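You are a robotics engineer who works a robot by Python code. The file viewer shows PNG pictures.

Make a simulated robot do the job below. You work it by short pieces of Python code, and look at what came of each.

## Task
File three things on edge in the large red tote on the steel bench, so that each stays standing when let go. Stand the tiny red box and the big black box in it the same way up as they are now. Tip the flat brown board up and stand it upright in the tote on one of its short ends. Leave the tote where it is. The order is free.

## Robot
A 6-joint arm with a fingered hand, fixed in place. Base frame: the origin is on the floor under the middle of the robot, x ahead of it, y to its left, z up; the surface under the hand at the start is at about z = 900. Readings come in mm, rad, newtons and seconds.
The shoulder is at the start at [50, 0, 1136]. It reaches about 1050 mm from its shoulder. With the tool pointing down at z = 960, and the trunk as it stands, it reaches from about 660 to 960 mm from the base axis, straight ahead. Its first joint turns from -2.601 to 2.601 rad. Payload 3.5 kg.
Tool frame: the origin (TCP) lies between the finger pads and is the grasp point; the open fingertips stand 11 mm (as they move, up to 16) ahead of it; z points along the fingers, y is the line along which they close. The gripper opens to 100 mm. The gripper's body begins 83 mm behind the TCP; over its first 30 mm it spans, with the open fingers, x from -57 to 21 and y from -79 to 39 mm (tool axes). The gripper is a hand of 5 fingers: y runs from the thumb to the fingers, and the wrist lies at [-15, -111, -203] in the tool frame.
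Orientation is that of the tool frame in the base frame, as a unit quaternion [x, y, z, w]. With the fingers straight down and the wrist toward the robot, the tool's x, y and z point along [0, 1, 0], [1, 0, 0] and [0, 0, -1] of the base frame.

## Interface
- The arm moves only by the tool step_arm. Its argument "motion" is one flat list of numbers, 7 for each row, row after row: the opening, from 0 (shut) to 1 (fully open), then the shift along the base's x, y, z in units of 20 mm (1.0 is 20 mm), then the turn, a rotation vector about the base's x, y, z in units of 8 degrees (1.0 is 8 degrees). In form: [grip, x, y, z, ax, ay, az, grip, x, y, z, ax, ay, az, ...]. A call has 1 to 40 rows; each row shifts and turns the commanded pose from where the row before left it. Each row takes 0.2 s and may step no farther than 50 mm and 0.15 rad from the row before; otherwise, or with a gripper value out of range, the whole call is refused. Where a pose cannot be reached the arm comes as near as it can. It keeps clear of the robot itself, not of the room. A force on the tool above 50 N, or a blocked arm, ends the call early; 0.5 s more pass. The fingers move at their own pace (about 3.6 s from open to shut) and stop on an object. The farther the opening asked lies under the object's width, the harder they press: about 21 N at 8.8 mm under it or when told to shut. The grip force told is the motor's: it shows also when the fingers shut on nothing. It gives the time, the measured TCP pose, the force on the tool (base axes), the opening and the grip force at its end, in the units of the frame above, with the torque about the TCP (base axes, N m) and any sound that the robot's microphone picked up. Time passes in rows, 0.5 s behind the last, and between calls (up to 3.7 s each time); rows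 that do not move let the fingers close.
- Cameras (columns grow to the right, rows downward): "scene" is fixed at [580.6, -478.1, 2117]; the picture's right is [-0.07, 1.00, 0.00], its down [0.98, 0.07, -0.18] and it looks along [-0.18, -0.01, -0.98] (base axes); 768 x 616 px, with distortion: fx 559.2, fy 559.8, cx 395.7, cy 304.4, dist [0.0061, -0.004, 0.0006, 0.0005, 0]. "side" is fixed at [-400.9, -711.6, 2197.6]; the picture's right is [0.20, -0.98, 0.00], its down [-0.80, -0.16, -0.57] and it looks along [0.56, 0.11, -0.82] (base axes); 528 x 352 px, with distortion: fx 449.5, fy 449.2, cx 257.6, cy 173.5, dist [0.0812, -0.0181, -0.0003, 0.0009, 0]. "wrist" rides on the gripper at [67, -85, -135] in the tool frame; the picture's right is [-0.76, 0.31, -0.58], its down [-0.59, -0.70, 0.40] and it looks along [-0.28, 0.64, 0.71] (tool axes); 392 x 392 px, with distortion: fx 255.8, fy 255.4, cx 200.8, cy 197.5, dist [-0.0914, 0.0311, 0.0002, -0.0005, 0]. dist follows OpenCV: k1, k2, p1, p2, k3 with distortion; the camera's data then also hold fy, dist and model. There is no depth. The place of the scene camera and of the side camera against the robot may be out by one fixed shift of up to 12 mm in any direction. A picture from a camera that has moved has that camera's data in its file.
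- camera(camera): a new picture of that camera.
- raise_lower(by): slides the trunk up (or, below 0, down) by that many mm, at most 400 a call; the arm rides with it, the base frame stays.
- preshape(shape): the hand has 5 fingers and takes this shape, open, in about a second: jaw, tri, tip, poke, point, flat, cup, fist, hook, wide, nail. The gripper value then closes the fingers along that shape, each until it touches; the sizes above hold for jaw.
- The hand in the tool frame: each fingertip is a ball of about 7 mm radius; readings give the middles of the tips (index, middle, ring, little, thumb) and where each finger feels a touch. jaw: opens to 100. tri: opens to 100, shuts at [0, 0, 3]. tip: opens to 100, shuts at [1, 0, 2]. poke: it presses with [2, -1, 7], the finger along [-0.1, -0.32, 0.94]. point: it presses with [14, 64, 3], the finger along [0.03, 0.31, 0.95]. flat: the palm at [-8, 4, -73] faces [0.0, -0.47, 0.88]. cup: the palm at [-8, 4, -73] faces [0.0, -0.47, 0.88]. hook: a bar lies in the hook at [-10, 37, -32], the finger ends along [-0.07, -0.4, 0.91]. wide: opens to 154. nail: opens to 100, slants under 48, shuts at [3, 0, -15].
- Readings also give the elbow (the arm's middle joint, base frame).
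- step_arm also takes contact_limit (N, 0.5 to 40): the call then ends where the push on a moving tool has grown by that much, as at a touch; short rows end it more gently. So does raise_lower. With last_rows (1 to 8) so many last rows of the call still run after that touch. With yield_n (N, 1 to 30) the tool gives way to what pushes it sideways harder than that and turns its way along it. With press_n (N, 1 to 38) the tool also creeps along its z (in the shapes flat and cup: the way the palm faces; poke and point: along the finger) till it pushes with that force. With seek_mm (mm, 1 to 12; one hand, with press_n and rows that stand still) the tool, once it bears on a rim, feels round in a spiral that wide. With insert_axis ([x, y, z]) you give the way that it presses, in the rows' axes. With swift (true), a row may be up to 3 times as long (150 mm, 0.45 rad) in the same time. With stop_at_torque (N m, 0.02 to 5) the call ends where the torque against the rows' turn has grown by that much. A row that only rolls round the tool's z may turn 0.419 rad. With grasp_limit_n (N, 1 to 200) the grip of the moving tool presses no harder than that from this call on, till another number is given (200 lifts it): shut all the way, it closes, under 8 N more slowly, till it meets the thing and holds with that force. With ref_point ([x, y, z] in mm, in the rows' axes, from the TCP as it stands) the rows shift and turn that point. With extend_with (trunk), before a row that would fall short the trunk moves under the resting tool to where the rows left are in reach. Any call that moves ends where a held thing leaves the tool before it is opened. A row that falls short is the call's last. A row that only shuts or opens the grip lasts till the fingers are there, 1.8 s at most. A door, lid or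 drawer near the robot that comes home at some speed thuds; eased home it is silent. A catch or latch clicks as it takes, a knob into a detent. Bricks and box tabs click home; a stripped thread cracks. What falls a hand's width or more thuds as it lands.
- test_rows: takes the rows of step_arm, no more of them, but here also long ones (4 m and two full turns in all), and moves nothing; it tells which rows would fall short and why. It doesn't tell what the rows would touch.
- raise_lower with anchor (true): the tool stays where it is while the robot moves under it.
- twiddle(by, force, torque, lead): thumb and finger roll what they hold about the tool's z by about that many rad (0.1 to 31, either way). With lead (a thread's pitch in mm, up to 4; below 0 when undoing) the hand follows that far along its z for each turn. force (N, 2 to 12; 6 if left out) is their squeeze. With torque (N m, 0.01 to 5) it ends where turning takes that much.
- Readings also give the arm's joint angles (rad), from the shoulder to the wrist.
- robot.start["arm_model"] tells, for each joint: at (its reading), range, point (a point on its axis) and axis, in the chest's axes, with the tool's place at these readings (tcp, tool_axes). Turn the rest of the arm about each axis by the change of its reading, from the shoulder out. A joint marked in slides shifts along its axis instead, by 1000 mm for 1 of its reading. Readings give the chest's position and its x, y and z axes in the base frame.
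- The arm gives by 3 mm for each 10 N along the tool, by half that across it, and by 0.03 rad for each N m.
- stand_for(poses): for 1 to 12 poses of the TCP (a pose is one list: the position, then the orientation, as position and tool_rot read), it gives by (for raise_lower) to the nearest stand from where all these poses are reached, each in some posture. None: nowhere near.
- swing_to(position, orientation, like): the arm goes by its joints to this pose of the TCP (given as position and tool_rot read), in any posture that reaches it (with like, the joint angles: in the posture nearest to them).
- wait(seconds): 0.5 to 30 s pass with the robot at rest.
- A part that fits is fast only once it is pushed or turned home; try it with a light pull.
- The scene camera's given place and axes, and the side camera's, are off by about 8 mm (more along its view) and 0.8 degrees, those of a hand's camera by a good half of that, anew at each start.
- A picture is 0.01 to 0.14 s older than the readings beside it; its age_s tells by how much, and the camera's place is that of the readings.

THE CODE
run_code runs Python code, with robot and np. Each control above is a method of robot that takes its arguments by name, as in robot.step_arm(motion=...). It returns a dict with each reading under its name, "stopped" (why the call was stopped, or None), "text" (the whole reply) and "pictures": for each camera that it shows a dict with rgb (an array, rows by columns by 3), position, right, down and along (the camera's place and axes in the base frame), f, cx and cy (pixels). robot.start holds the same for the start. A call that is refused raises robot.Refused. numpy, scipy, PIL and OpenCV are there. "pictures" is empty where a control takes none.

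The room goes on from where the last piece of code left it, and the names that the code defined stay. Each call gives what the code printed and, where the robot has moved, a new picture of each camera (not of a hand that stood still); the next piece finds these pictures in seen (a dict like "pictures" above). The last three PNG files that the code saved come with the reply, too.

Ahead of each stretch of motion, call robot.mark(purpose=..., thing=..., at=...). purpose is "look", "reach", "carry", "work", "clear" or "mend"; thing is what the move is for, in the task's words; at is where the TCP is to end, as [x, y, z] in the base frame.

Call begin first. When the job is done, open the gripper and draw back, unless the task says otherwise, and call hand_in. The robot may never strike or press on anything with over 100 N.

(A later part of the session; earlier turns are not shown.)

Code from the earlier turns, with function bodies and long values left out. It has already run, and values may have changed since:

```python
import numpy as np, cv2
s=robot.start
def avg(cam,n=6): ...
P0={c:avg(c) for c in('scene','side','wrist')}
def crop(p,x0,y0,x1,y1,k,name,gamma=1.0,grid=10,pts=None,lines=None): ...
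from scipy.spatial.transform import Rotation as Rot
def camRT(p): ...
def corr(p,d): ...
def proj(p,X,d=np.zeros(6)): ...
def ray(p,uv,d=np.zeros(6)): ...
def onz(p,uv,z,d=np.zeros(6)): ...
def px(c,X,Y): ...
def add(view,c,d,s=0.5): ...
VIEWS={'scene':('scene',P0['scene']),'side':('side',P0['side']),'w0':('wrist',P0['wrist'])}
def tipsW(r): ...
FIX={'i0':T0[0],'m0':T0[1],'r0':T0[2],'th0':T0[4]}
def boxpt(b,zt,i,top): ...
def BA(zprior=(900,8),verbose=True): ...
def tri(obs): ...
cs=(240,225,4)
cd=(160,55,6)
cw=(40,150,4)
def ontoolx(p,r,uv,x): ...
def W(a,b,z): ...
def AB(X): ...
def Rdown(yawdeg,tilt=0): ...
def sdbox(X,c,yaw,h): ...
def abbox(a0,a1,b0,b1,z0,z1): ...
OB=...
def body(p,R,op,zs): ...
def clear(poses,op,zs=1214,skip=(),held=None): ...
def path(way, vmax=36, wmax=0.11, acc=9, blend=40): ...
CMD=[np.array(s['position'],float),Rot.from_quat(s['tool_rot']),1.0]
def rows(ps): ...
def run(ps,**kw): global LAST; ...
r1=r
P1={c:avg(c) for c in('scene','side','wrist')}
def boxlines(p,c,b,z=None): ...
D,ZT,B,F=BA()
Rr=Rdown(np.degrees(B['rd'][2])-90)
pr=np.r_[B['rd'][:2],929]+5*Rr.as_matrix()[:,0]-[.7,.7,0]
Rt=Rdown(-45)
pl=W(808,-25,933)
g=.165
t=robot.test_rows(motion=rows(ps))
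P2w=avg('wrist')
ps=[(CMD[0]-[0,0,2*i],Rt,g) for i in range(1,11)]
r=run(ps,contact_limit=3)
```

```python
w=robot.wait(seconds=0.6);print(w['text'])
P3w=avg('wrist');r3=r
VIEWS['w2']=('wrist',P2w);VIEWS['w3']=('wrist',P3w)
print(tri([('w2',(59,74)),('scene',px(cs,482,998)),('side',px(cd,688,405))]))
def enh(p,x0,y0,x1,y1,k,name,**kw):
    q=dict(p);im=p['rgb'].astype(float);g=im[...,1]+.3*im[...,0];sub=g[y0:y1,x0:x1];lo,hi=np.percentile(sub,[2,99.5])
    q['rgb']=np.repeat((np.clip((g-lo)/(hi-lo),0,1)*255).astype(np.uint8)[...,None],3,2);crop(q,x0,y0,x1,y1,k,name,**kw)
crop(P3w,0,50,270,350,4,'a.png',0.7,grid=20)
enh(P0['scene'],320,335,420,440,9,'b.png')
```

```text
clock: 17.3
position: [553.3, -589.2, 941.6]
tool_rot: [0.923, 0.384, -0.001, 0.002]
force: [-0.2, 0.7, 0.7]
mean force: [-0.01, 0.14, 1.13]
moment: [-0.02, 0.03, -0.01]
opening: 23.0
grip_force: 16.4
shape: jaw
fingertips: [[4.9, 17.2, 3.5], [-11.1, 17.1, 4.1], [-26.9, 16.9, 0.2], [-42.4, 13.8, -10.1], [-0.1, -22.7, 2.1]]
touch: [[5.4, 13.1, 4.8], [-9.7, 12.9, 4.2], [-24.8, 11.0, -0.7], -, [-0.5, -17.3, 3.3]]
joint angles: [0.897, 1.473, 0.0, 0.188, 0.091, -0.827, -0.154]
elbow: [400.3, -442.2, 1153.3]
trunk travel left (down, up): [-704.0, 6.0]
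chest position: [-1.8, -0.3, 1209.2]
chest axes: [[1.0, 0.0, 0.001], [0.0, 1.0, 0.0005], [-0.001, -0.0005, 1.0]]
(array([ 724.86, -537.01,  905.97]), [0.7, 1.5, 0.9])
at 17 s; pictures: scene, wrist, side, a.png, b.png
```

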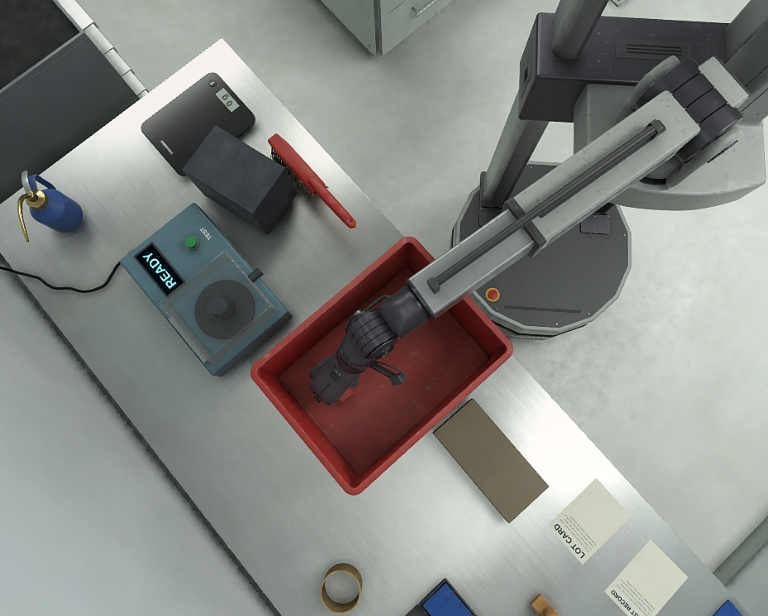

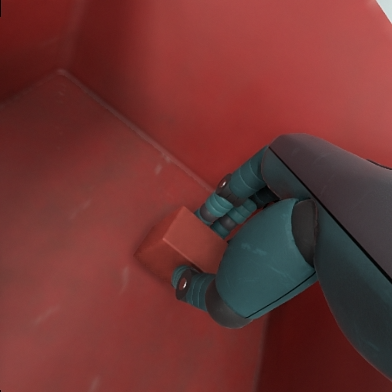

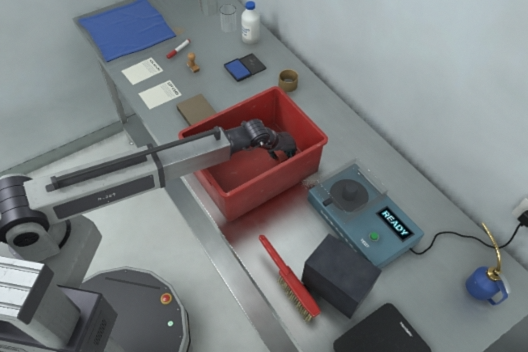

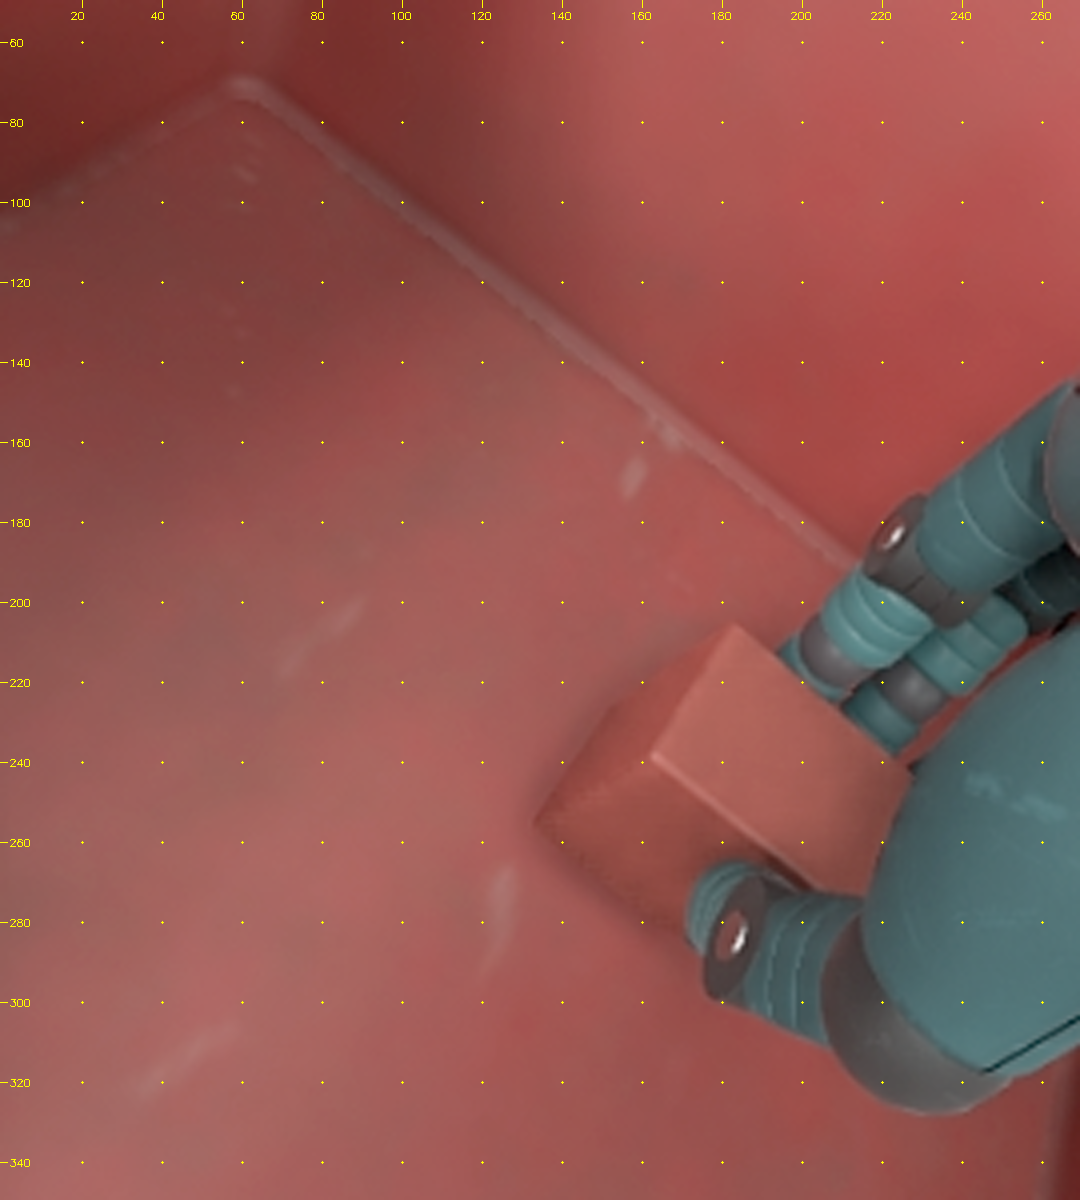

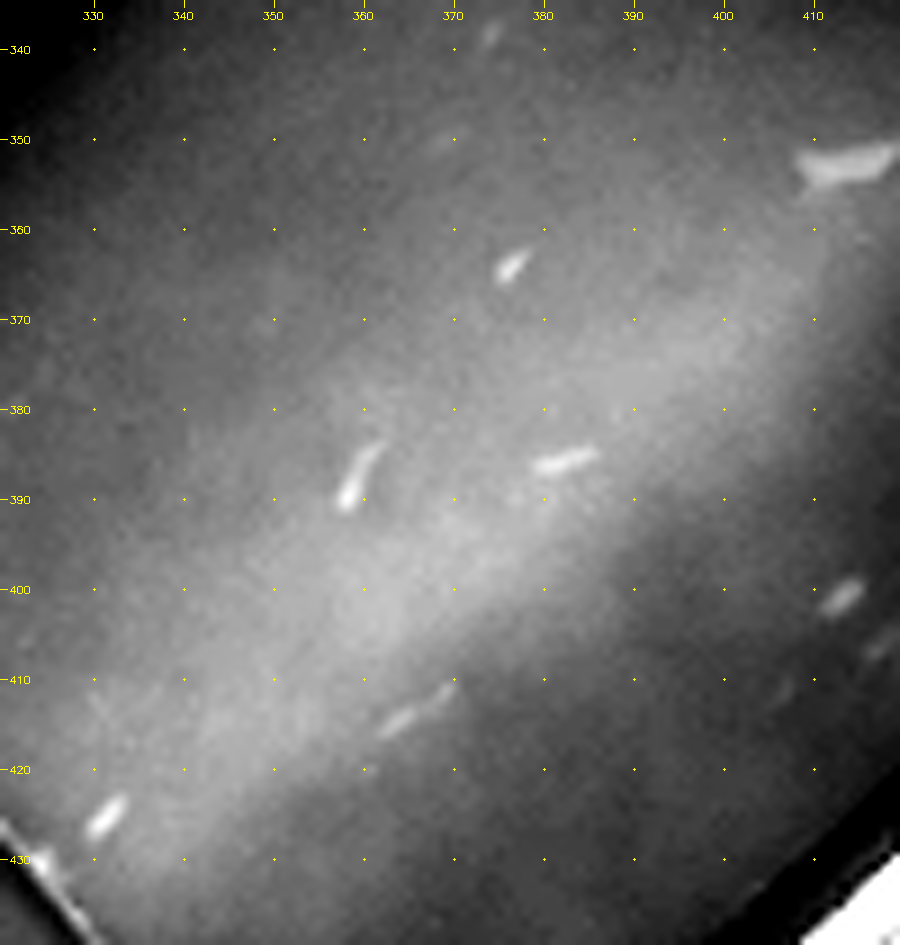

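```python
c3=(0,50,4);c4=(320,335,9)
for a,b in[((503,890),(348,496)),((633,476),(107,817)),((187,1058),(565,462))]: print(tri([('w3',px(c3,*a)),('scene',px(c4,*b))]))
CMD[0]=np.r_[pl[:2],941.0];CMD[1]=Rt
here=CMD[0].copy()
Rk=Rdown(np.degrees(B['bk'][2])-90);pk=np.r_[B['bk'][:2],ZT+B['bk'][5]-18]+5*Rk.as_matrix()[:,0]
robot.mark(purpose='clear',thing='tiny red box',at=[float(x) for x in here])
r=run([(here,Rt,.52)])
ps=path([(here,Rt,.52),(here+[0,0,50],Rt,.52),(np.r_[here[:2],1160],Rt,.6),(np.r_[pk[:2],1160],Rk,1),(pk+[0,0,80],Rk,1)],blend=60)
print(len(ps),clear([q[:2] for q in ps],70,1208,skip=['rd']))
t=robot.test_rows(motion=rows(ps));print(t['text'])
assert 'every row' in t['text'] and r['opening']>45
robot.mark(purpose='reach',thing='big black box',at=[float(x) for x in pk])
r=run(ps)
r=robot.preshape(shape='wide');print(r['text'])
```

```text
(array([ 553.61, -552.79,  900.98]), [0.4, 0.4])
(array([ 631.19, -602.66,  904.67]), [0.2, 0.2])
(array([ 542.53, -502.31,  896.32]), [0.1, 0.1])
clock: 18.6
position: [553.4, -589.2, 941.3]
tool_rot: [0.923, 0.384, -0.001, 0.002]
force: [-0.4, 0.0, 0.9]
mean force: [-0.11, -0.14, 0.16]
moment: [-0.01, -0.02, -0.01]
opening: 52.6
grip_force: 0.0
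shape: jaw
fingertips: [[5.8, 32.0, 3.6], [-11.1, 33.1, 3.8], [-26.5, 33.1, 2.1], [-43.4, 34.2, -12.4], [0.4, -34.2, 2.8]]
joint angles: [0.897, 1.473, 0.0, 0.188, 0.091, -0.829, -0.154]
elbow: [400.3, -442.2, 1153.3]
joints allow a turn about the tool's z of: [1.92, -1.571]
trunk travel left (down, up): [-704.0, 6.0]
chest position: [-1.7, -0.4, 1209.2]
chest axes: [[1.0, 0.0, 0.0009], [0.0, 1.0, 0.0006], [-0.0009, -0.0006, 1.0]]
ab [807.94 -25.31 941.3 ] err [-0.26 -0.18  0.3 ] [-0.26  0.02  0.18]
26 {'arm': (39, 'near'), 'wrist': (57, 'right'), 'neck': (59, 'right'), 'palm': (48, 'far'), 'cam': (76, 'left'), 'thumb': (52, 'bk'), 'fing': (41, 'far')}
every row is in reach
fingertips at the last pose, as now bent (base frame): [[167.0, -834.0, 1096.0], [160.0, -850.0, 1096.0], [152.0, -864.0, 1099.0], [145.0, -878.0, 1113.0], [106.0, -807.0, 1097.0]]
clock: 24.7
position: [134.2, -824.6, 1099.9]
tool_rot: [0.863, 0.506, -0.002, 0.001]
force: [0.1, -0.6, 1.3]
moment: [-0.01, 0.01, 0.01]
opening: 99.7
grip_force: 0.0
shape: jaw
fingertips: [[6.0, 55.2, -0.2], [-11.8, 56.9, 4.2], [-28.2, 57.8, 0.2], [-43.5, 53.6, -21.4], [0.0, -57.9, 2.9]]
joint angles: [1.592, 1.693, 0.0, 0.307, 0.567, -1.384, -1.103]
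elbow: [32.3, -681.4, 1292.5]
joints allow a turn about the tool's z of: [2.443, -0.175]
trunk travel left (down, up): [-704.0, 6.0]
chest position: [-2.3, -0.8, 1209.1]
chest axes: [[1.0, 0.0, 0.0018], [0.0, 1.0, 0.0011], [-0.0018, -0.0011, 1.0]]
ab [ 677.97 -488.19 1099.9 ] err [-1.03  0.24 -0.99] [-0.21  0.14 -0.2 ]
clock: 25.6
position: [134.3, -824.6, 1099.9]
tool_rot: [0.863, 0.506, -0.002, 0.001]
force: [0.5, -0.4, 0.0]
moment: [-0.03, -0.02, 0.0]
opening: 151.4
grip_force: 0.0
shape: wide
fingertips: [[6.0, 82.6, -19.0], [-11.3, 83.1, -15.1], [-28.0, 84.5, -18.5], [-47.1, 75.3, -40.5], [-0.5, -84.6, -13.2]]
joint angles: [1.592, 1.693, 0.0, 0.307, 0.569, -1.384, -1.103]
elbow: [32.3, -681.4, 1292.5]
trunk travel left (down, up): [-704.0, 6.0]
chest position: [-2.3, -0.8, 1209.1]
chest axes: [[1.0, 0.0, 0.0018], [0.0, 1.0, 0.0011], [-0.0018, -0.0011, 1.0]]
at 26 s; pictures: scene, wrist, side
```

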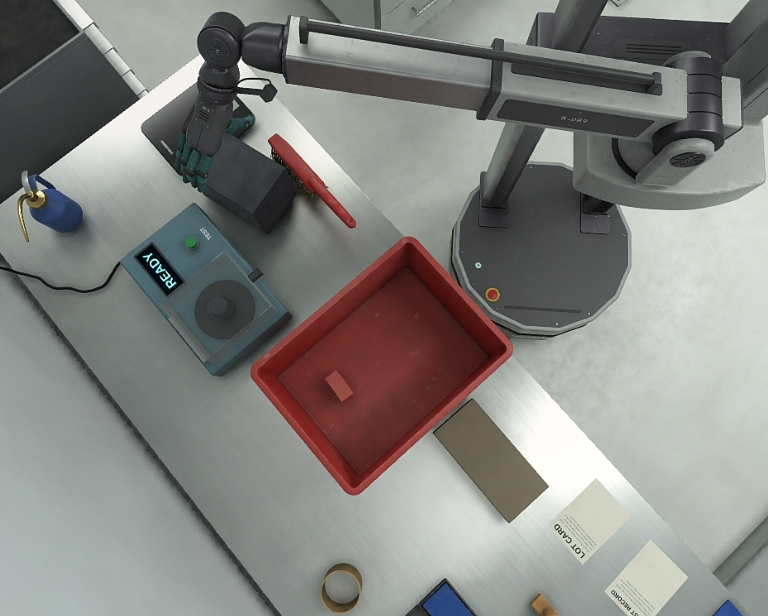

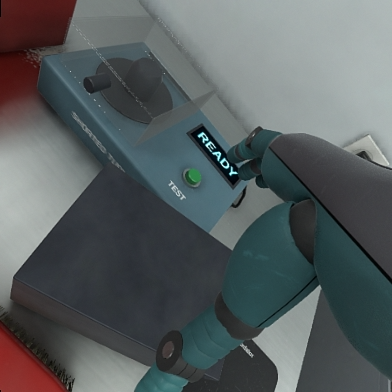

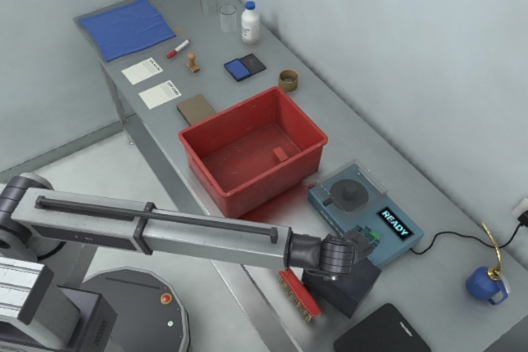

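```python
P4={c:avg(c) for c in('scene','side','wrist')};r4=r
pts=np.r_[boxlines(P4['wrist'],'wrist',B['bk']),proj(P4['wrist'],tipsW(r),D['wrist']),proj(P4['wrist'],F['btn'],D['wrist'])];print(pts)
crop(P4['wrist'],0,140,260,392,4,'a.png',0.55,pts=pts,grid=20)
crop(P4['scene'],160,90,310,240,6,'b.png',0.55,pts=proj(P4['scene'],tipsW(r),D['scene']))
crop(P4['scene'],310,355,370,415,12,'c.png',0.6)
```

```text
[[216.22 380.41]
 [ 10.38 277.  ]
 [107.09 161.18]
 [244.59 261.06]
 [145.89 365.29]
 [  7.88 297.92]
 [ 74.09 214.05]
 [179.07 280.76]
 [235.19 152.94]
 [246.98 168.09]
 [263.78 177.31]
 [298.88 187.14]
 [150.97 401.17]
 [192.21 175.25]]
at 26 s; pictures: a.png, b.png, c.png
```

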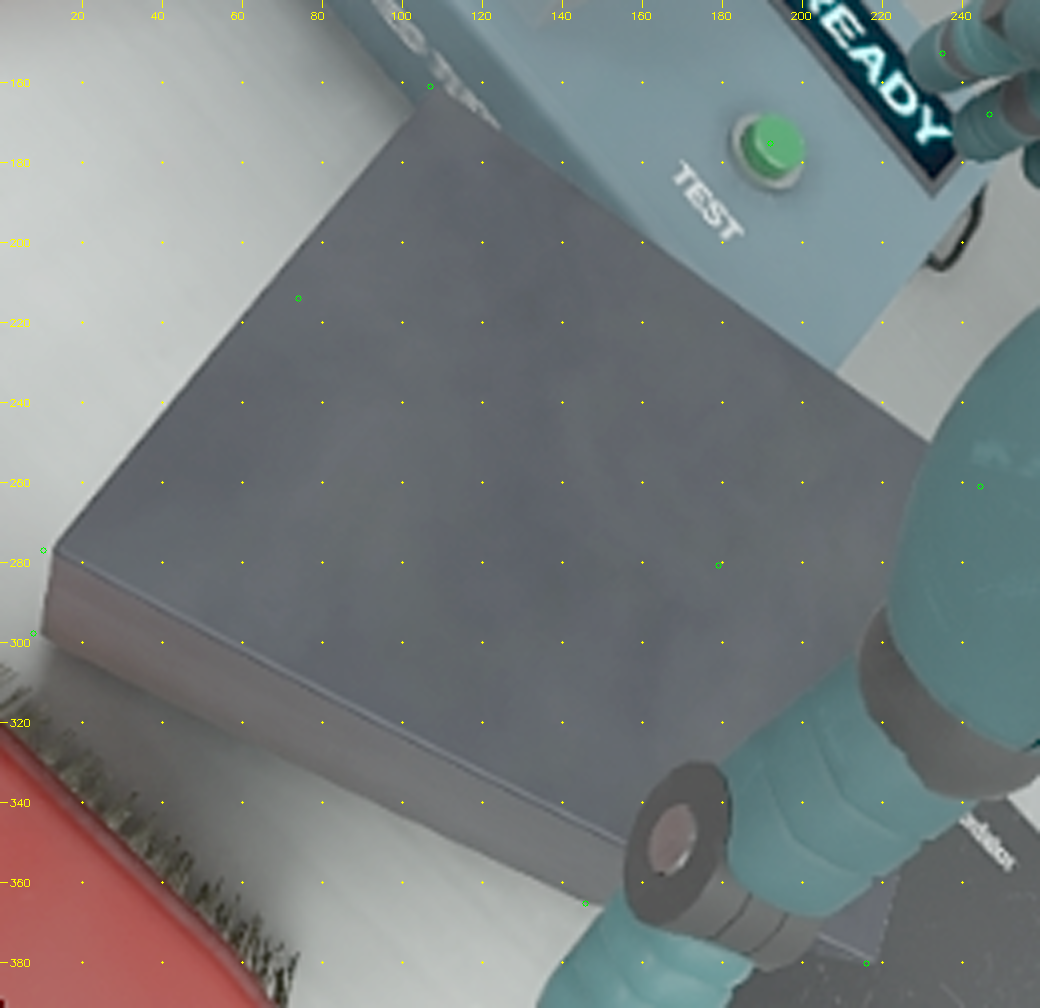

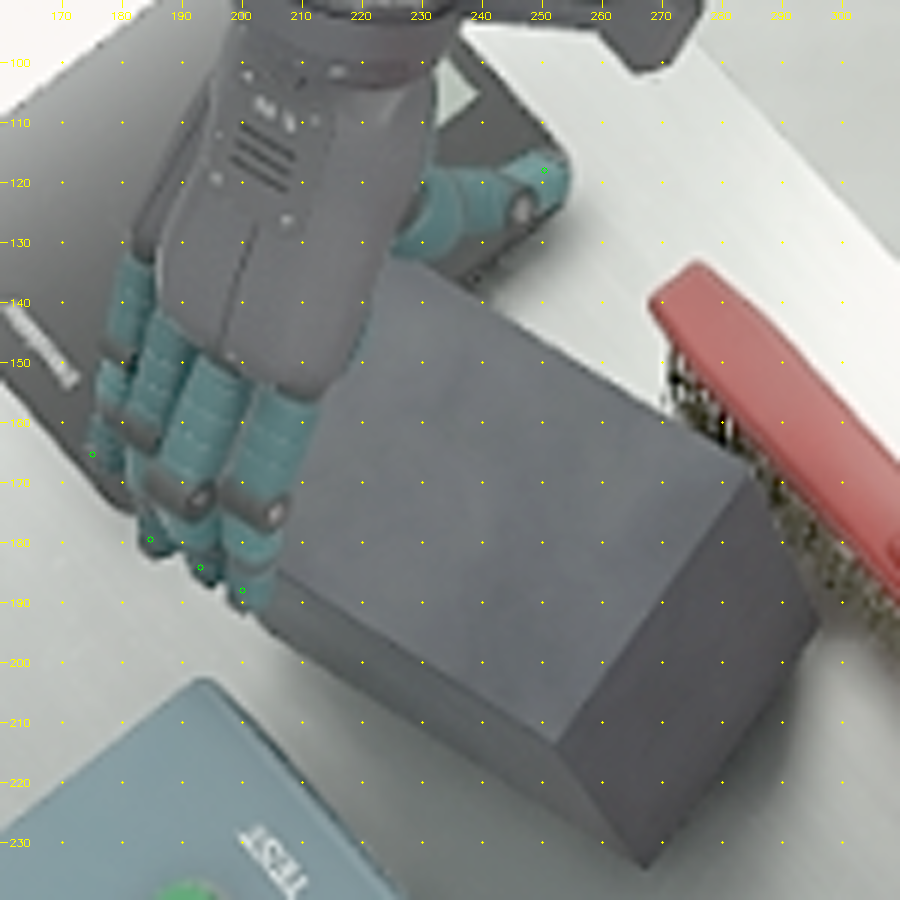

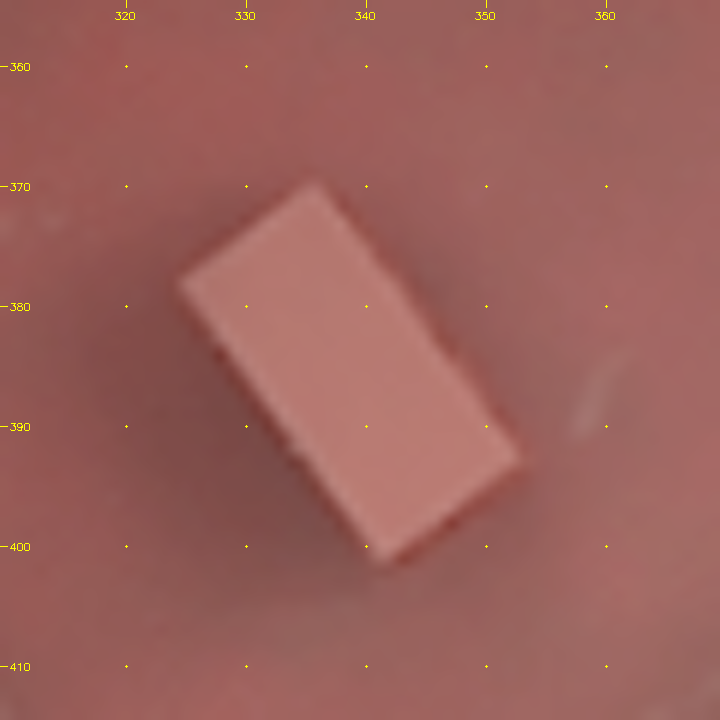

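```python
VIEWS['w4']=('wrist',P4['wrist'])
add('w4',(0,140,4),{'bk1t':(53,547),'bk2t':(441,84),'bk0t':(877,964),'bk1b':(41,634),'btn':(775,143)},0.8)
T4=tipsW(r4);FIX.update(i4=T4[0],m4=T4[1],r4=T4[2],th4=T4[4])
add('scene',(160,90,6),{'i4':(246,592),'m4':(206,567),'r4':(157,539),'th4':(546,173)},0.8)
D,ZT,B,F=BA()
Rk=Rdown(np.degrees(B['bk'][2])-90);pk=np.r_[B['bk'][:2],ZT+B['bk'][5]-20]+5*Rk.as_matrix()[:,0]
print(pk)
robot.mark(purpose='reach',thing='big black box',at=[float(x) for x in pk])
ps=path([tuple(CMD),(pk+[0,0,40],Rk,.9),(pk,Rk,.88)],vmax=20,acc=7,blend=10)
r=run(ps)
```

```text
rms 0.4765592237512625 zt 902.2215273796539 1.4367580169929617
scene [ 6.53 11.63 12.01] [-0.04  0.06  0.32]
side [-6.21 -6.55 -2.19] [-0.36 -0.25  0.06]
wrist [1.86 0.39 0.37] [-0.28  0.23 -0.08]
bd [ 676.4  -272.91    0.77  228.78  109.24   26.54] 43.89244882353993 [0.76 0.77 0.   0.82 0.62 1.42]
rd [ 780.63 -347.95    1.27   59.36   29.3    42.27] 72.76448453645364 [0.66 0.77 0.01 0.48 0.44 0.87]
bk [ 132.65 -830.72    1.06  174.08  115.9   138.06] 60.976803170487756 [0.53 0.81 0.   0.74 0.62 1.36]
btn [ 274.49 -918.37  982.68]
c1 [700.05 -49.9  902.68]
c2 [771.3   20.43 902.63]
c3 [869.86 -77.93 902.72]
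c4 [ 798.78 -148.69  902.75]
c5 [812.16  58.02 902.72]
c6 [879.11 131.77 902.71]
c8 [915.41 -35.21 902.74]
f2 [ 537.32 -725.8   906.54]
f3 [ 725.07 -536.8   905.94]
ink1 [ 916.49 -352.12  914.41]
ink2 [ 960.07 -395.4   914.7 ]
[]
[ 135.08 -826.35 1020.28]
clock: 27.5
position: [136.1, -824.0, 1024.4]
tool_rot: [0.863, 0.506, -0.007, -0.006]
force: [2.6, -1.7, 11.6]
moment: [0.36, 0.68, 0.03]
opening: 135.6
grip_force: 0.1
shape: wide
fingertips: [[5.4, 72.4, -12.1], [-11.6, 75.0, -7.5], [-28.3, 73.9, -11.2], [-43.3, 69.0, -33.8], [-1.3, -78.8, -9.1]]
touch: [-, -, -, -, [-1.1, -60.1, -15.0]]
joint angles: [1.587, 1.597, 0.0, 0.304, 0.562, -1.306, -1.148]
elbow: [40.6, -685.5, 1226.4]
joints allow a turn about the tool's z of: [2.443, -0.175]
trunk travel left (down, up): [-704.0, 6.0]
chest position: [-3.0, 0.2, 1208.9]
chest axes: [[1.0, 0.0002, 0.0017], [-0.0002, 1.0, 0.0003], [-0.0017, -0.0003, 1.0]]
ab [ 678.89 -486.42 1024.4 ] err [1.02 2.35 4.12] [ 0.19  1.04 -0.21]
at 28 s; pictures: scene, wrist, side
```

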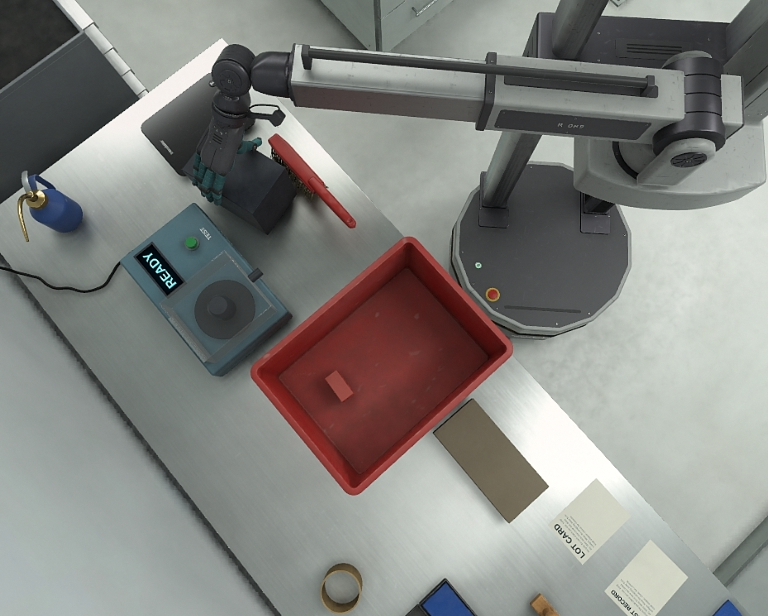

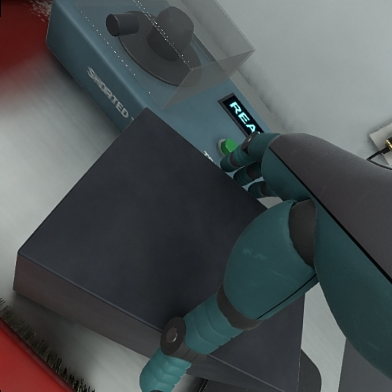

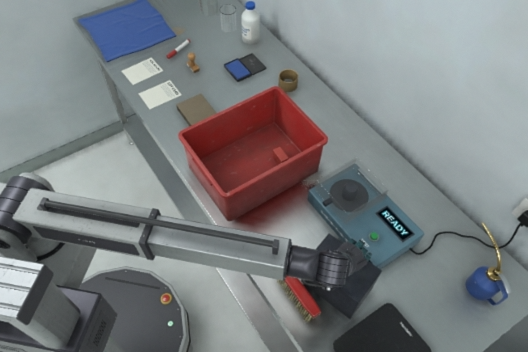

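```python
P5={c:avg(c) for c in('scene','side','wrist')};r5=r
for nm,p,rr,uv in[('57',P1['wrist'],r1,px((130,180,5),214,645)),('100',P0['wrist'],s,px(cw,498,732)),('135',P5['wrist'],r5,(171.5,336)),('151',P4['wrist'],r4,px((0,140,4),672,838))]:
    tip=np.array(rr['fingertips'][4])
    for x in(8,10,12):
        j=ontoolx(p,rr,uv,x);d=tip-j;print(nm,x,j,tip,'len',np.hypot(*d[1:]).round(1),'slant',np.degrees(np.arctan2(-d[1],d[2])).round(1))
pts=np.r_[boxlines(P5['wrist'],'wrist',B['bk']),proj(P5['wrist'],tipsW(r),D['wrist'])]
crop(P5['wrist'],0,90,320,392,3,'a.png',0.55,pts=pts,grid=20)
R5=Rot.from_quat(r['tool_rot']);print(R5.inv().apply(np.array([boxpt(B['bk'],ZT,i,True) for i in range(4)])-r['position']))
```

```text
57 8 [  8.   -47.37 -15.53] [  0.5 -35.5   3.4] len 22.3 slant -32.1
57 10 [ 10.   -48.62 -19.62] [  0.5 -35.5   3.4] len 26.5 slant -29.7
57 12 [ 12.   -49.86 -23.71] [  0.5 -35.5   3.4] len 30.7 slant -27.9
100 8 [  8.   -59.94 -13.41] [  0.1 -58.2   3.1] len 16.6 slant -6.0
100 10 [ 10.   -60.79 -17.46] [  0.1 -58.2   3.1] len 20.7 slant -7.2
100 12 [ 12.   -61.63 -21.52] [  0.1 -58.2   3.1] len 24.9 slant -7.9
135 8 [  8.   -59.51 -25.08] [ -1.3 -78.8  -9.1] len 25.0 slant 50.4
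135 10 [ 10.   -60.31 -28.87] [ -1.3 -78.8  -9.1] len 27.1 slant 43.1
135 12 [ 12.   -61.1  -32.66] [ -1.3 -78.8  -9.1] len 29.5 slant 36.9
151 8 [  8.   -65.67 -27.26] [ -0.5 -84.6 -13.2] len 23.6 slant 53.4
151 10 [ 10.   -66.28 -31.03] [ -0.5 -84.6 -13.2] len 25.6 slant 45.8
151 12 [ 12.   -66.88 -34.81] [ -0.5 -84.6 -13.2] len 27.9 slant 39.3
[[-94.89 -57.62 -14.31]
 [ 79.19 -58.27 -15.34]
 [ 79.6   57.62 -17.36]
 [-94.47  58.26 -16.33]]
at 28 s; pictures: a.png
```

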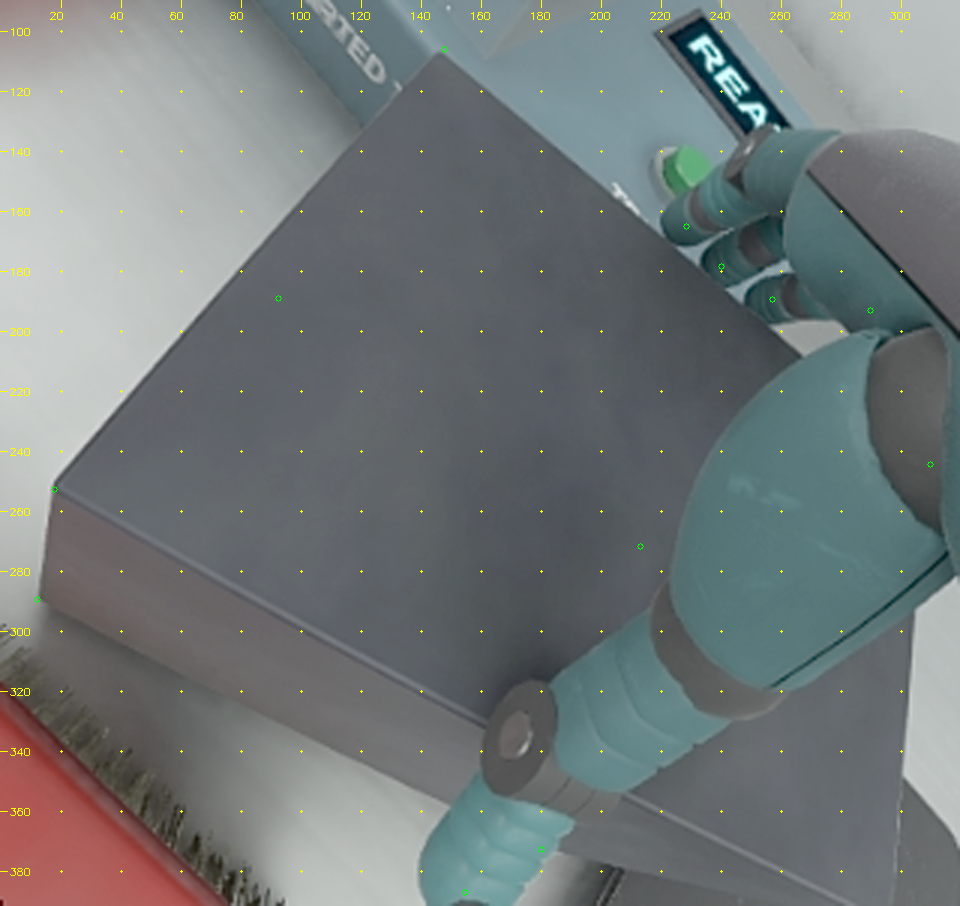

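```python
pk2=np.r_[pk[:2],1028.5]
robot.mark(purpose='reach',thing='big black box',at=[float(x) for x in pk2])
g=103/154
ps=[(np.r_[pk[:2],1026],Rk,.87),(pk2,Rk,.84),(pk2,Rk,g),(pk2,Rk,g),(pk2,Rk,g),(pk2,Rk,g)]
r=run(ps)
p=avg('wrist');crop(p,0,90,320,392,3,'a.png',0.55,pts=np.r_[boxlines(p,'wrist',B['bk']),proj(p,tipsW(r),D['wrist'])],grid=20)
P6w=p;r6=r
```

```text
clock: 30.0
position: [137.1, -825.9, 1027.4]
tool_rot: [0.862, 0.507, 0.0, 0.003]
force: [-2.6, 1.3, 1.2]
mean force: [-1.89, 0.8, 1.7]
moment: [-0.05, -0.22, 0.08]
opening: 118.7
grip_force: 17.6
shape: wide
fingertips: [[6.9, 65.6, -6.3], [-9.9, 63.6, -2.2], [-27.1, 66.1, -5.4], [-43.1, 57.6, -22.8], [-0.5, -63.9, -0.9]]
touch: [[6.9, 59.0, -11.8], [-10.9, 59.4, -7.0], [-29.1, 59.3, -11.7], -, [-0.3, -58.0, -5.0]]
joint angles: [1.592, 1.599, 0.0, 0.302, 0.586, -1.304, -1.157]
elbow: [38.6, -680.2, 1230.1]
joints allow a turn about the tool's z of: [2.443, -0.175]
trunk travel left (down, up): [-704.0, 6.0]
chest position: [-1.9, -0.1, 1208.5]
chest axes: [[1.0, 0.0, 0.0021], [0.0, 1.0, 0.0009], [-0.0021, -0.0009, 1.0]]
ab [ 680.94 -487.06 1027.4 ] err [ 2.02  0.45 -1.1 ] [-0.3  -0.17 -0.05]
at 30 s; pictures: scene, wrist, side, a.png
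```

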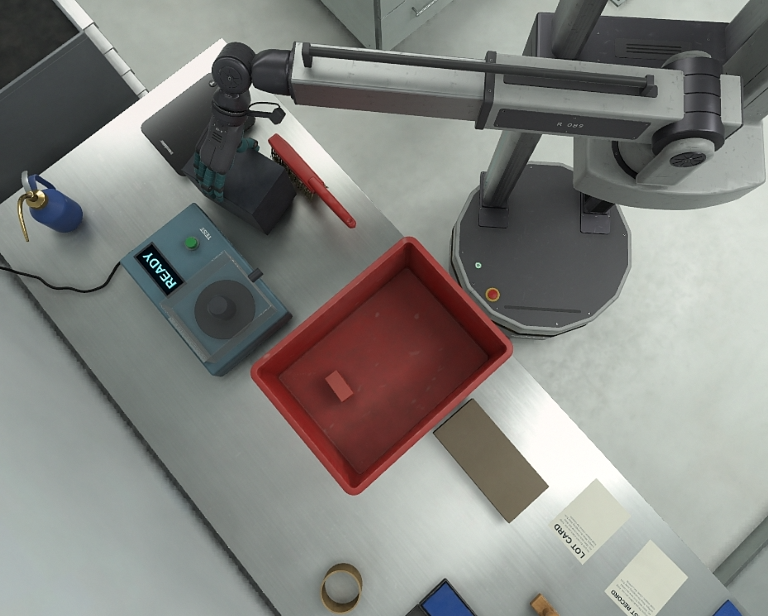

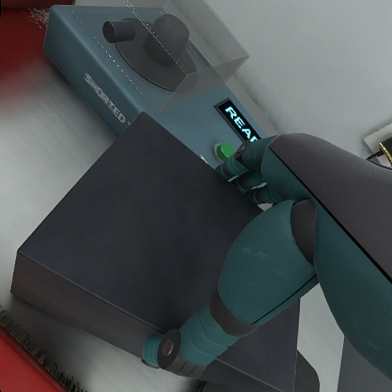

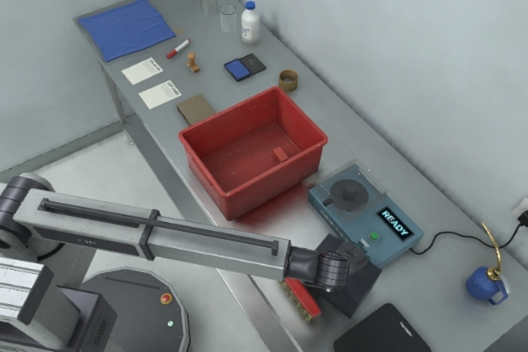

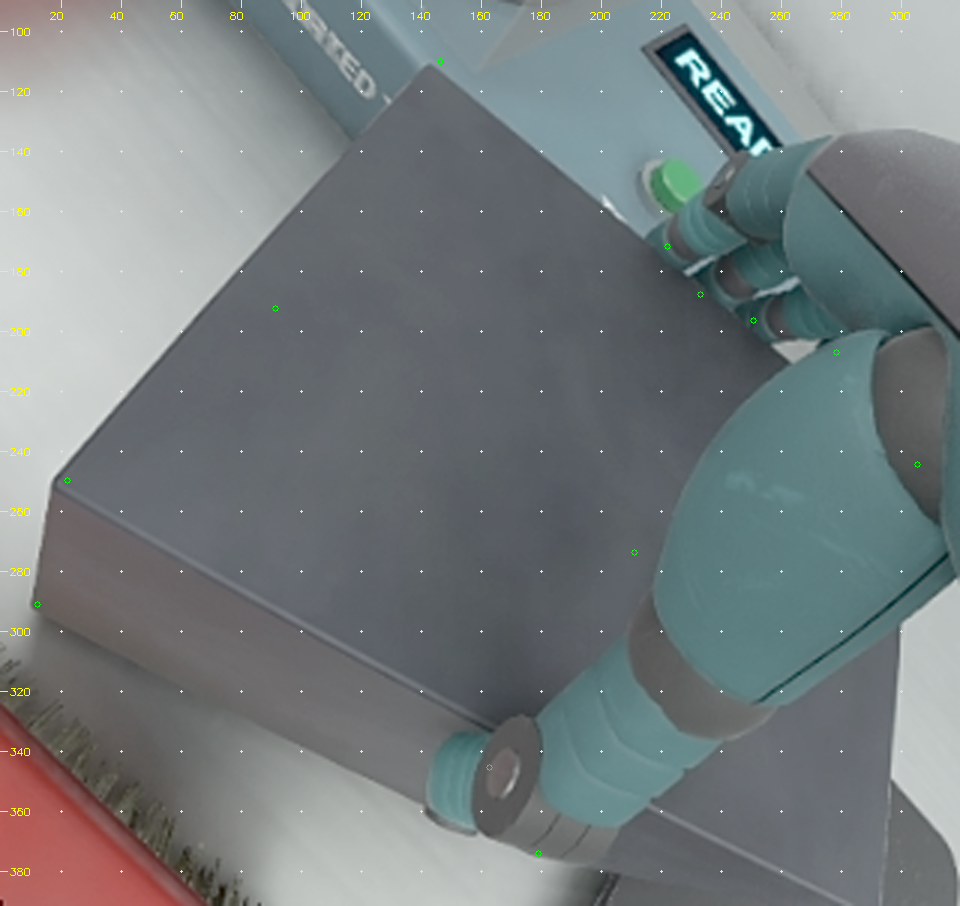

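```python
plk=W(648,3,1034)
robot.mark(purpose='carry',thing='big black box',at=[float(x) for x in plk])
ps=[(pk2+[0,0,h],Rk,g) for h in(2,5,9,14,20,25,28,28,28)]
r=run(ps)
p=avg('wrist');crop(p,0,90,320,392,3,'a.png',0.55,grid=20);P7w=p;r7=r
```

```text
clock: 32.0
position: [136.6, -826.3, 1054.9]
tool_rot: [0.863, 0.506, -0.001, 0.001]
force: [1.0, 0.0, -6.1]
mean force: [0.14, -0.07, -6.7]
moment: [0.06, -0.01, 0.0]
opening: 116.9
grip_force: 20.6
shape: wide
fingertips: [[6.9, 65.6, -6.3], [-11.4, 64.2, -0.9], [-27.1, 66.1, -5.4], [-43.1, 57.6, -22.8], [0.5, -63.0, -0.2]]
touch: [[6.2, 58.9, -10.3], [-11.9, 59.4, -5.7], [-28.8, 58.9, -9.8], -, [-0.3, -57.2, -3.0]]
joint angles: [1.592, 1.635, 0.0, 0.304, 0.574, -1.335, -1.133]
elbow: [35.3, -684.4, 1250.3]
joints allow a turn about the tool's z of: [2.443, -0.175]
trunk travel left (down, up): [-704.0, 6.0]
chest position: [-2.6, -2.3, 1208.8]
chest axes: [[1.0, 0.0, 0.0018], [0.0, 1.0, 0.0017], [-0.0018, -0.0017, 1.0]]
ab [ 680.87 -487.69 1054.9 ] err [ 1.52  0.05 -1.6 ] [-0.16  0.04 -0.21]
at 32 s; pictures: scene, wrist, side, a.png
```

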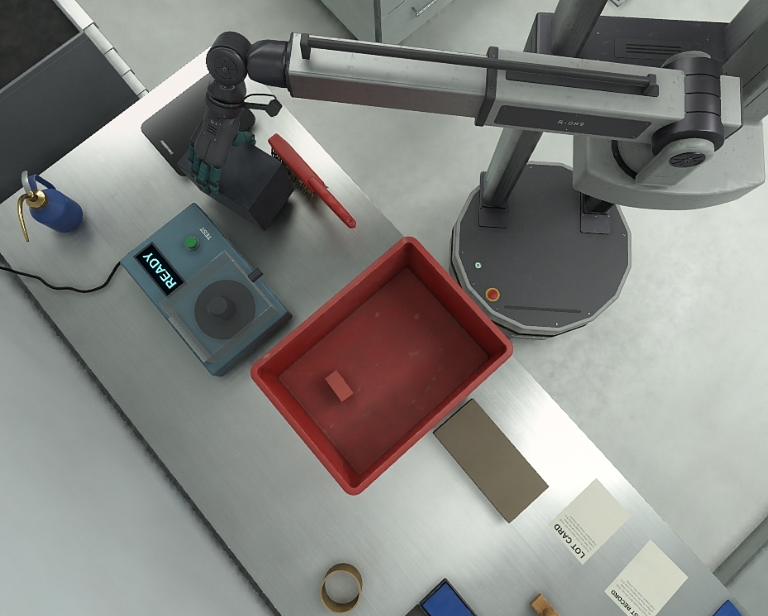

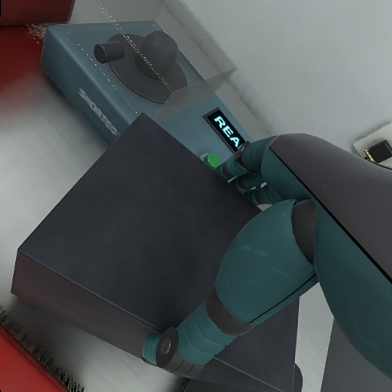

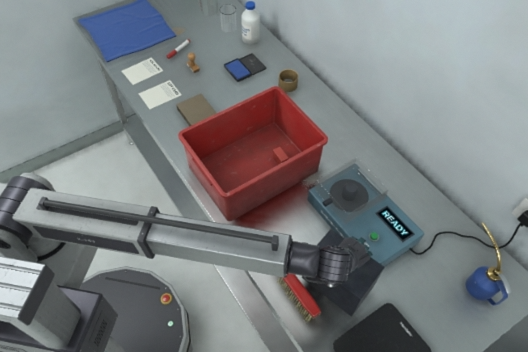

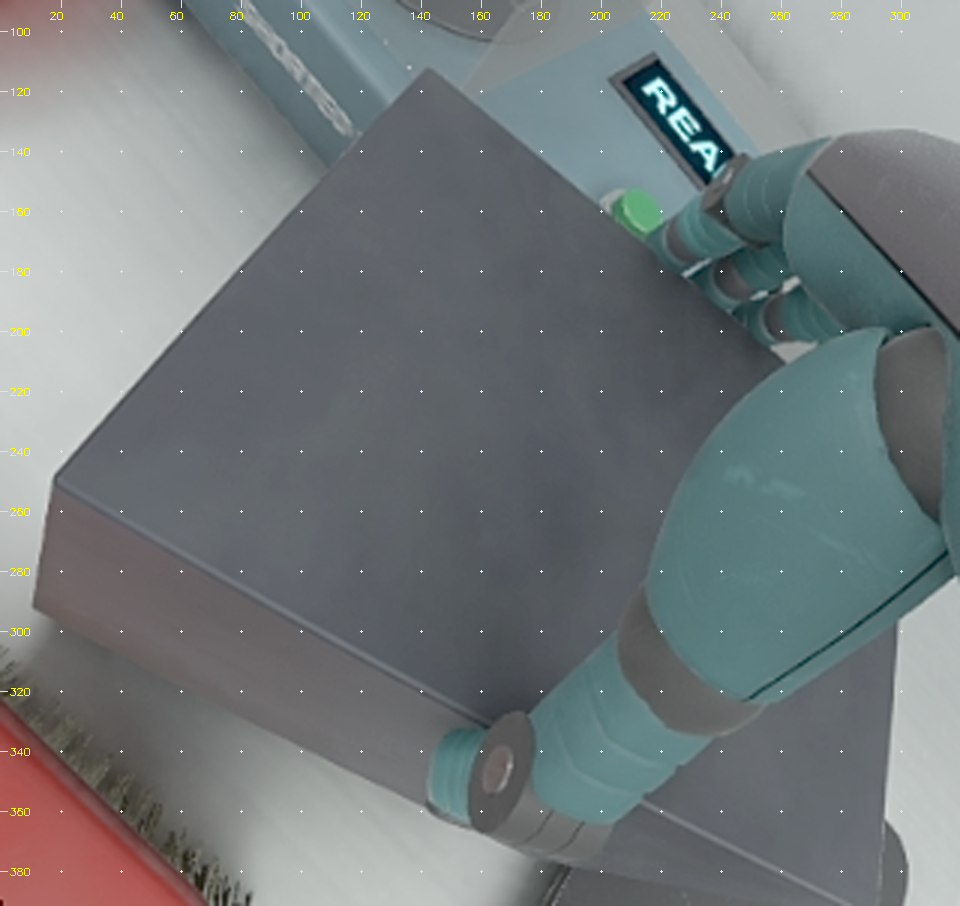

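```python
plk=W(640,5,1034)
def heldbox(x0,x1,y0,y1,z0,z1): return np.array([[x,y,z] for x in np.linspace(x0,x1,12) for y in np.linspace(y0,y1,6) for z in np.linspace(z0,z1,8)])
hk=heldbox(-93,82,-58,59,-11,128)
ps=path([tuple(CMD),(pk2+[0,0,110],Rk,g),(W(655,-370,1245),Rdown(-35),g),(np.r_[plk[:2],1255],Rt,g),(plk+[0,0,14],Rt,g)],vmax=28,acc=5,blend=50)
print(len(ps),clear([q[:2] for q in ps],118,1208,skip=['rd','bk'],held=hk))
print([clear([q[:2]],118,1208,skip=['rd','bk'],held=hk)['held'] for q in ps])
t=robot.test_rows(motion=rows(ps));print(t['text'])
```

```text
36 {'arm': (125, 'near'), 'wrist': (113, 'near'), 'neck': (74, 'near'), 'palm': (87, 'near'), 'cam': (90, 'near'), 'thumb': (38, 'near'), 'fing': (38, 'tester'), 'held': (12, 'brush')}
[(12, 'brush'), (12, 'brush'), (12, 'brush'), (12, 'brush'), (13, 'brush'), (24, 'tester'), (26, 'tester'), (39, 'tester'), (55, 'tester'), (73, 'tester'), (88, 'tester'), (99, 'tester'), (106, 'right'), (83, 'right'), (62, 'right'), (48, 'right'), (45, 'right'), (46, 'right'), (46, 'right'), (47, 'right'), (48, 'right'), (48, 'right'), (49, 'right'), (49, 'right'), (50, 'right'), (50, 'right'), (47, 'right'), (47, 'right'), (47, 'right'), (47, 'right'), (47, 'right'), (47, 'right'), (47, 'right'), (47, 'right'), (47, 'right'), (47, 'right')]
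every row is in reach
fingertips at the last pose, as now bent (base frame): [[507.0, -490.0, 1052.0], [495.0, -501.0, 1047.0], [485.0, -514.0, 1052.0], [468.0, -520.0, 1070.0], [412.0, -404.0, 1047.0]]
at 32 s; pictures: scene, wrist, side
```

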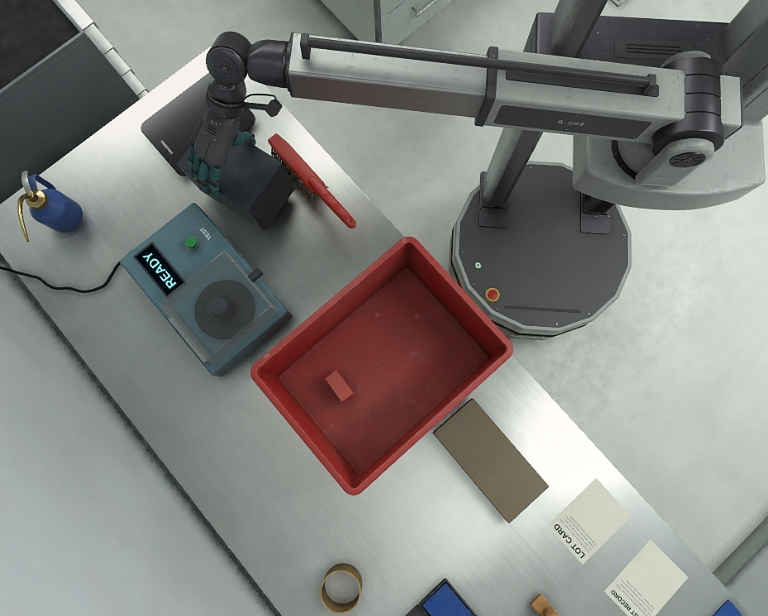

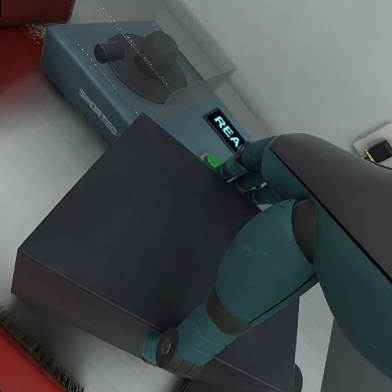

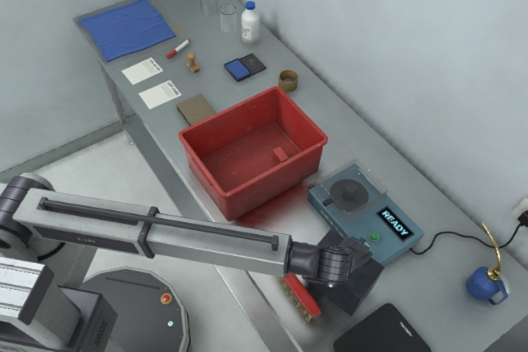

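```python
robot.mark(purpose='carry',thing='big black box',at=[float(x) for x in plk])
r=run(ps)
if not r['stopped'] and r['force'][2]<-4:
    r=run([(CMD[0]-[0,0,2*i],Rt,g) for i in range(1,14)],contact_limit=7)
```

```text
clock: 40.4
position: [458.5, -449.5, 1047.4]
tool_rot: [0.924, 0.382, -0.001, -0.001]
force: [0.3, 0.0, -7.4]
moment: [0.01, 0.0, 0.01]
opening: 116.5
grip_force: 21.2
shape: wide
fingertips: [[6.9, 65.6, -6.3], [-11.4, 64.2, -0.9], [-26.4, 64.6, -3.8], [-43.1, 56.3, -21.9], [0.5, -63.0, -0.2]]
touch: [[6.2, 58.8, -10.2], [-11.2, 57.7, -5.5], [-28.8, 59.2, -9.2], -, [0.0, -58.8, -3.6]]
joint angles: [0.871, 1.653, 0.0, 0.019, 0.059, -1.012, -0.099]
elbow: [304.7, -303.7, 1242.2]
joints allow a turn about the tool's z of: [2.094, -1.047]
trunk travel left (down, up): [-704.0, 6.0]
chest position: [-0.8, -1.0, 1209.4]
chest axes: [[1.0, 0.0, 0.0008], [0.0, 1.0, 0.0006], [-0.0008, -0.0006, 1.0]]
ab [ 642.05    6.36 1047.4 ] err [ 2.42 -0.49 -0.6 ] [ 0.06  0.15 -0.08]
clock: 42.8
position: [457.3, -447.3, 1033.9]
tool_rot: [0.924, 0.381, 0.0, 0.001]
force: [-0.3, 0.3, -3.9]
moment: [-0.13, -0.06, -0.03]
opening: 116.9
grip_force: 20.5
shape: wide
fingertips: [[6.0, 63.8, -5.5], [-11.4, 64.2, -0.9], [-28.5, 63.5, -3.1], [-43.1, 56.3, -21.9], [-0.2, -64.6, 0.2]]
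touch: [[6.2, 58.0, -9.1], [-11.2, 58.0, -6.3], [-28.2, 57.8, -9.8], -, [-0.4, -58.9, -2.9]]
joint angles: [0.871, 1.627, 0.0, 0.016, 0.058, -0.983, -0.101]
elbow: [305.7, -302.1, 1231.7]
joints allow a turn about the tool's z of: [2.094, -1.222]
trunk travel left (down, up): [-704.0, 6.0]
chest position: [-1.0, -0.8, 1209.3]
chest axes: [[1.0, 0.0, 0.001], [0.0, 1.0, 0.0004], [-0.001, -0.0004, 1.0]]
stopped in row 10: the force on the tool changed by as much as was asked; the commanded pose now lies on the row's line, as far along as the tool got
ab [ 639.65    7.07 1033.9 ] err [ 1.22  1.71 11.9 ] [-0.11 -0.04 -0.18]
at 43 s; pictures: scene, wrist, side
```

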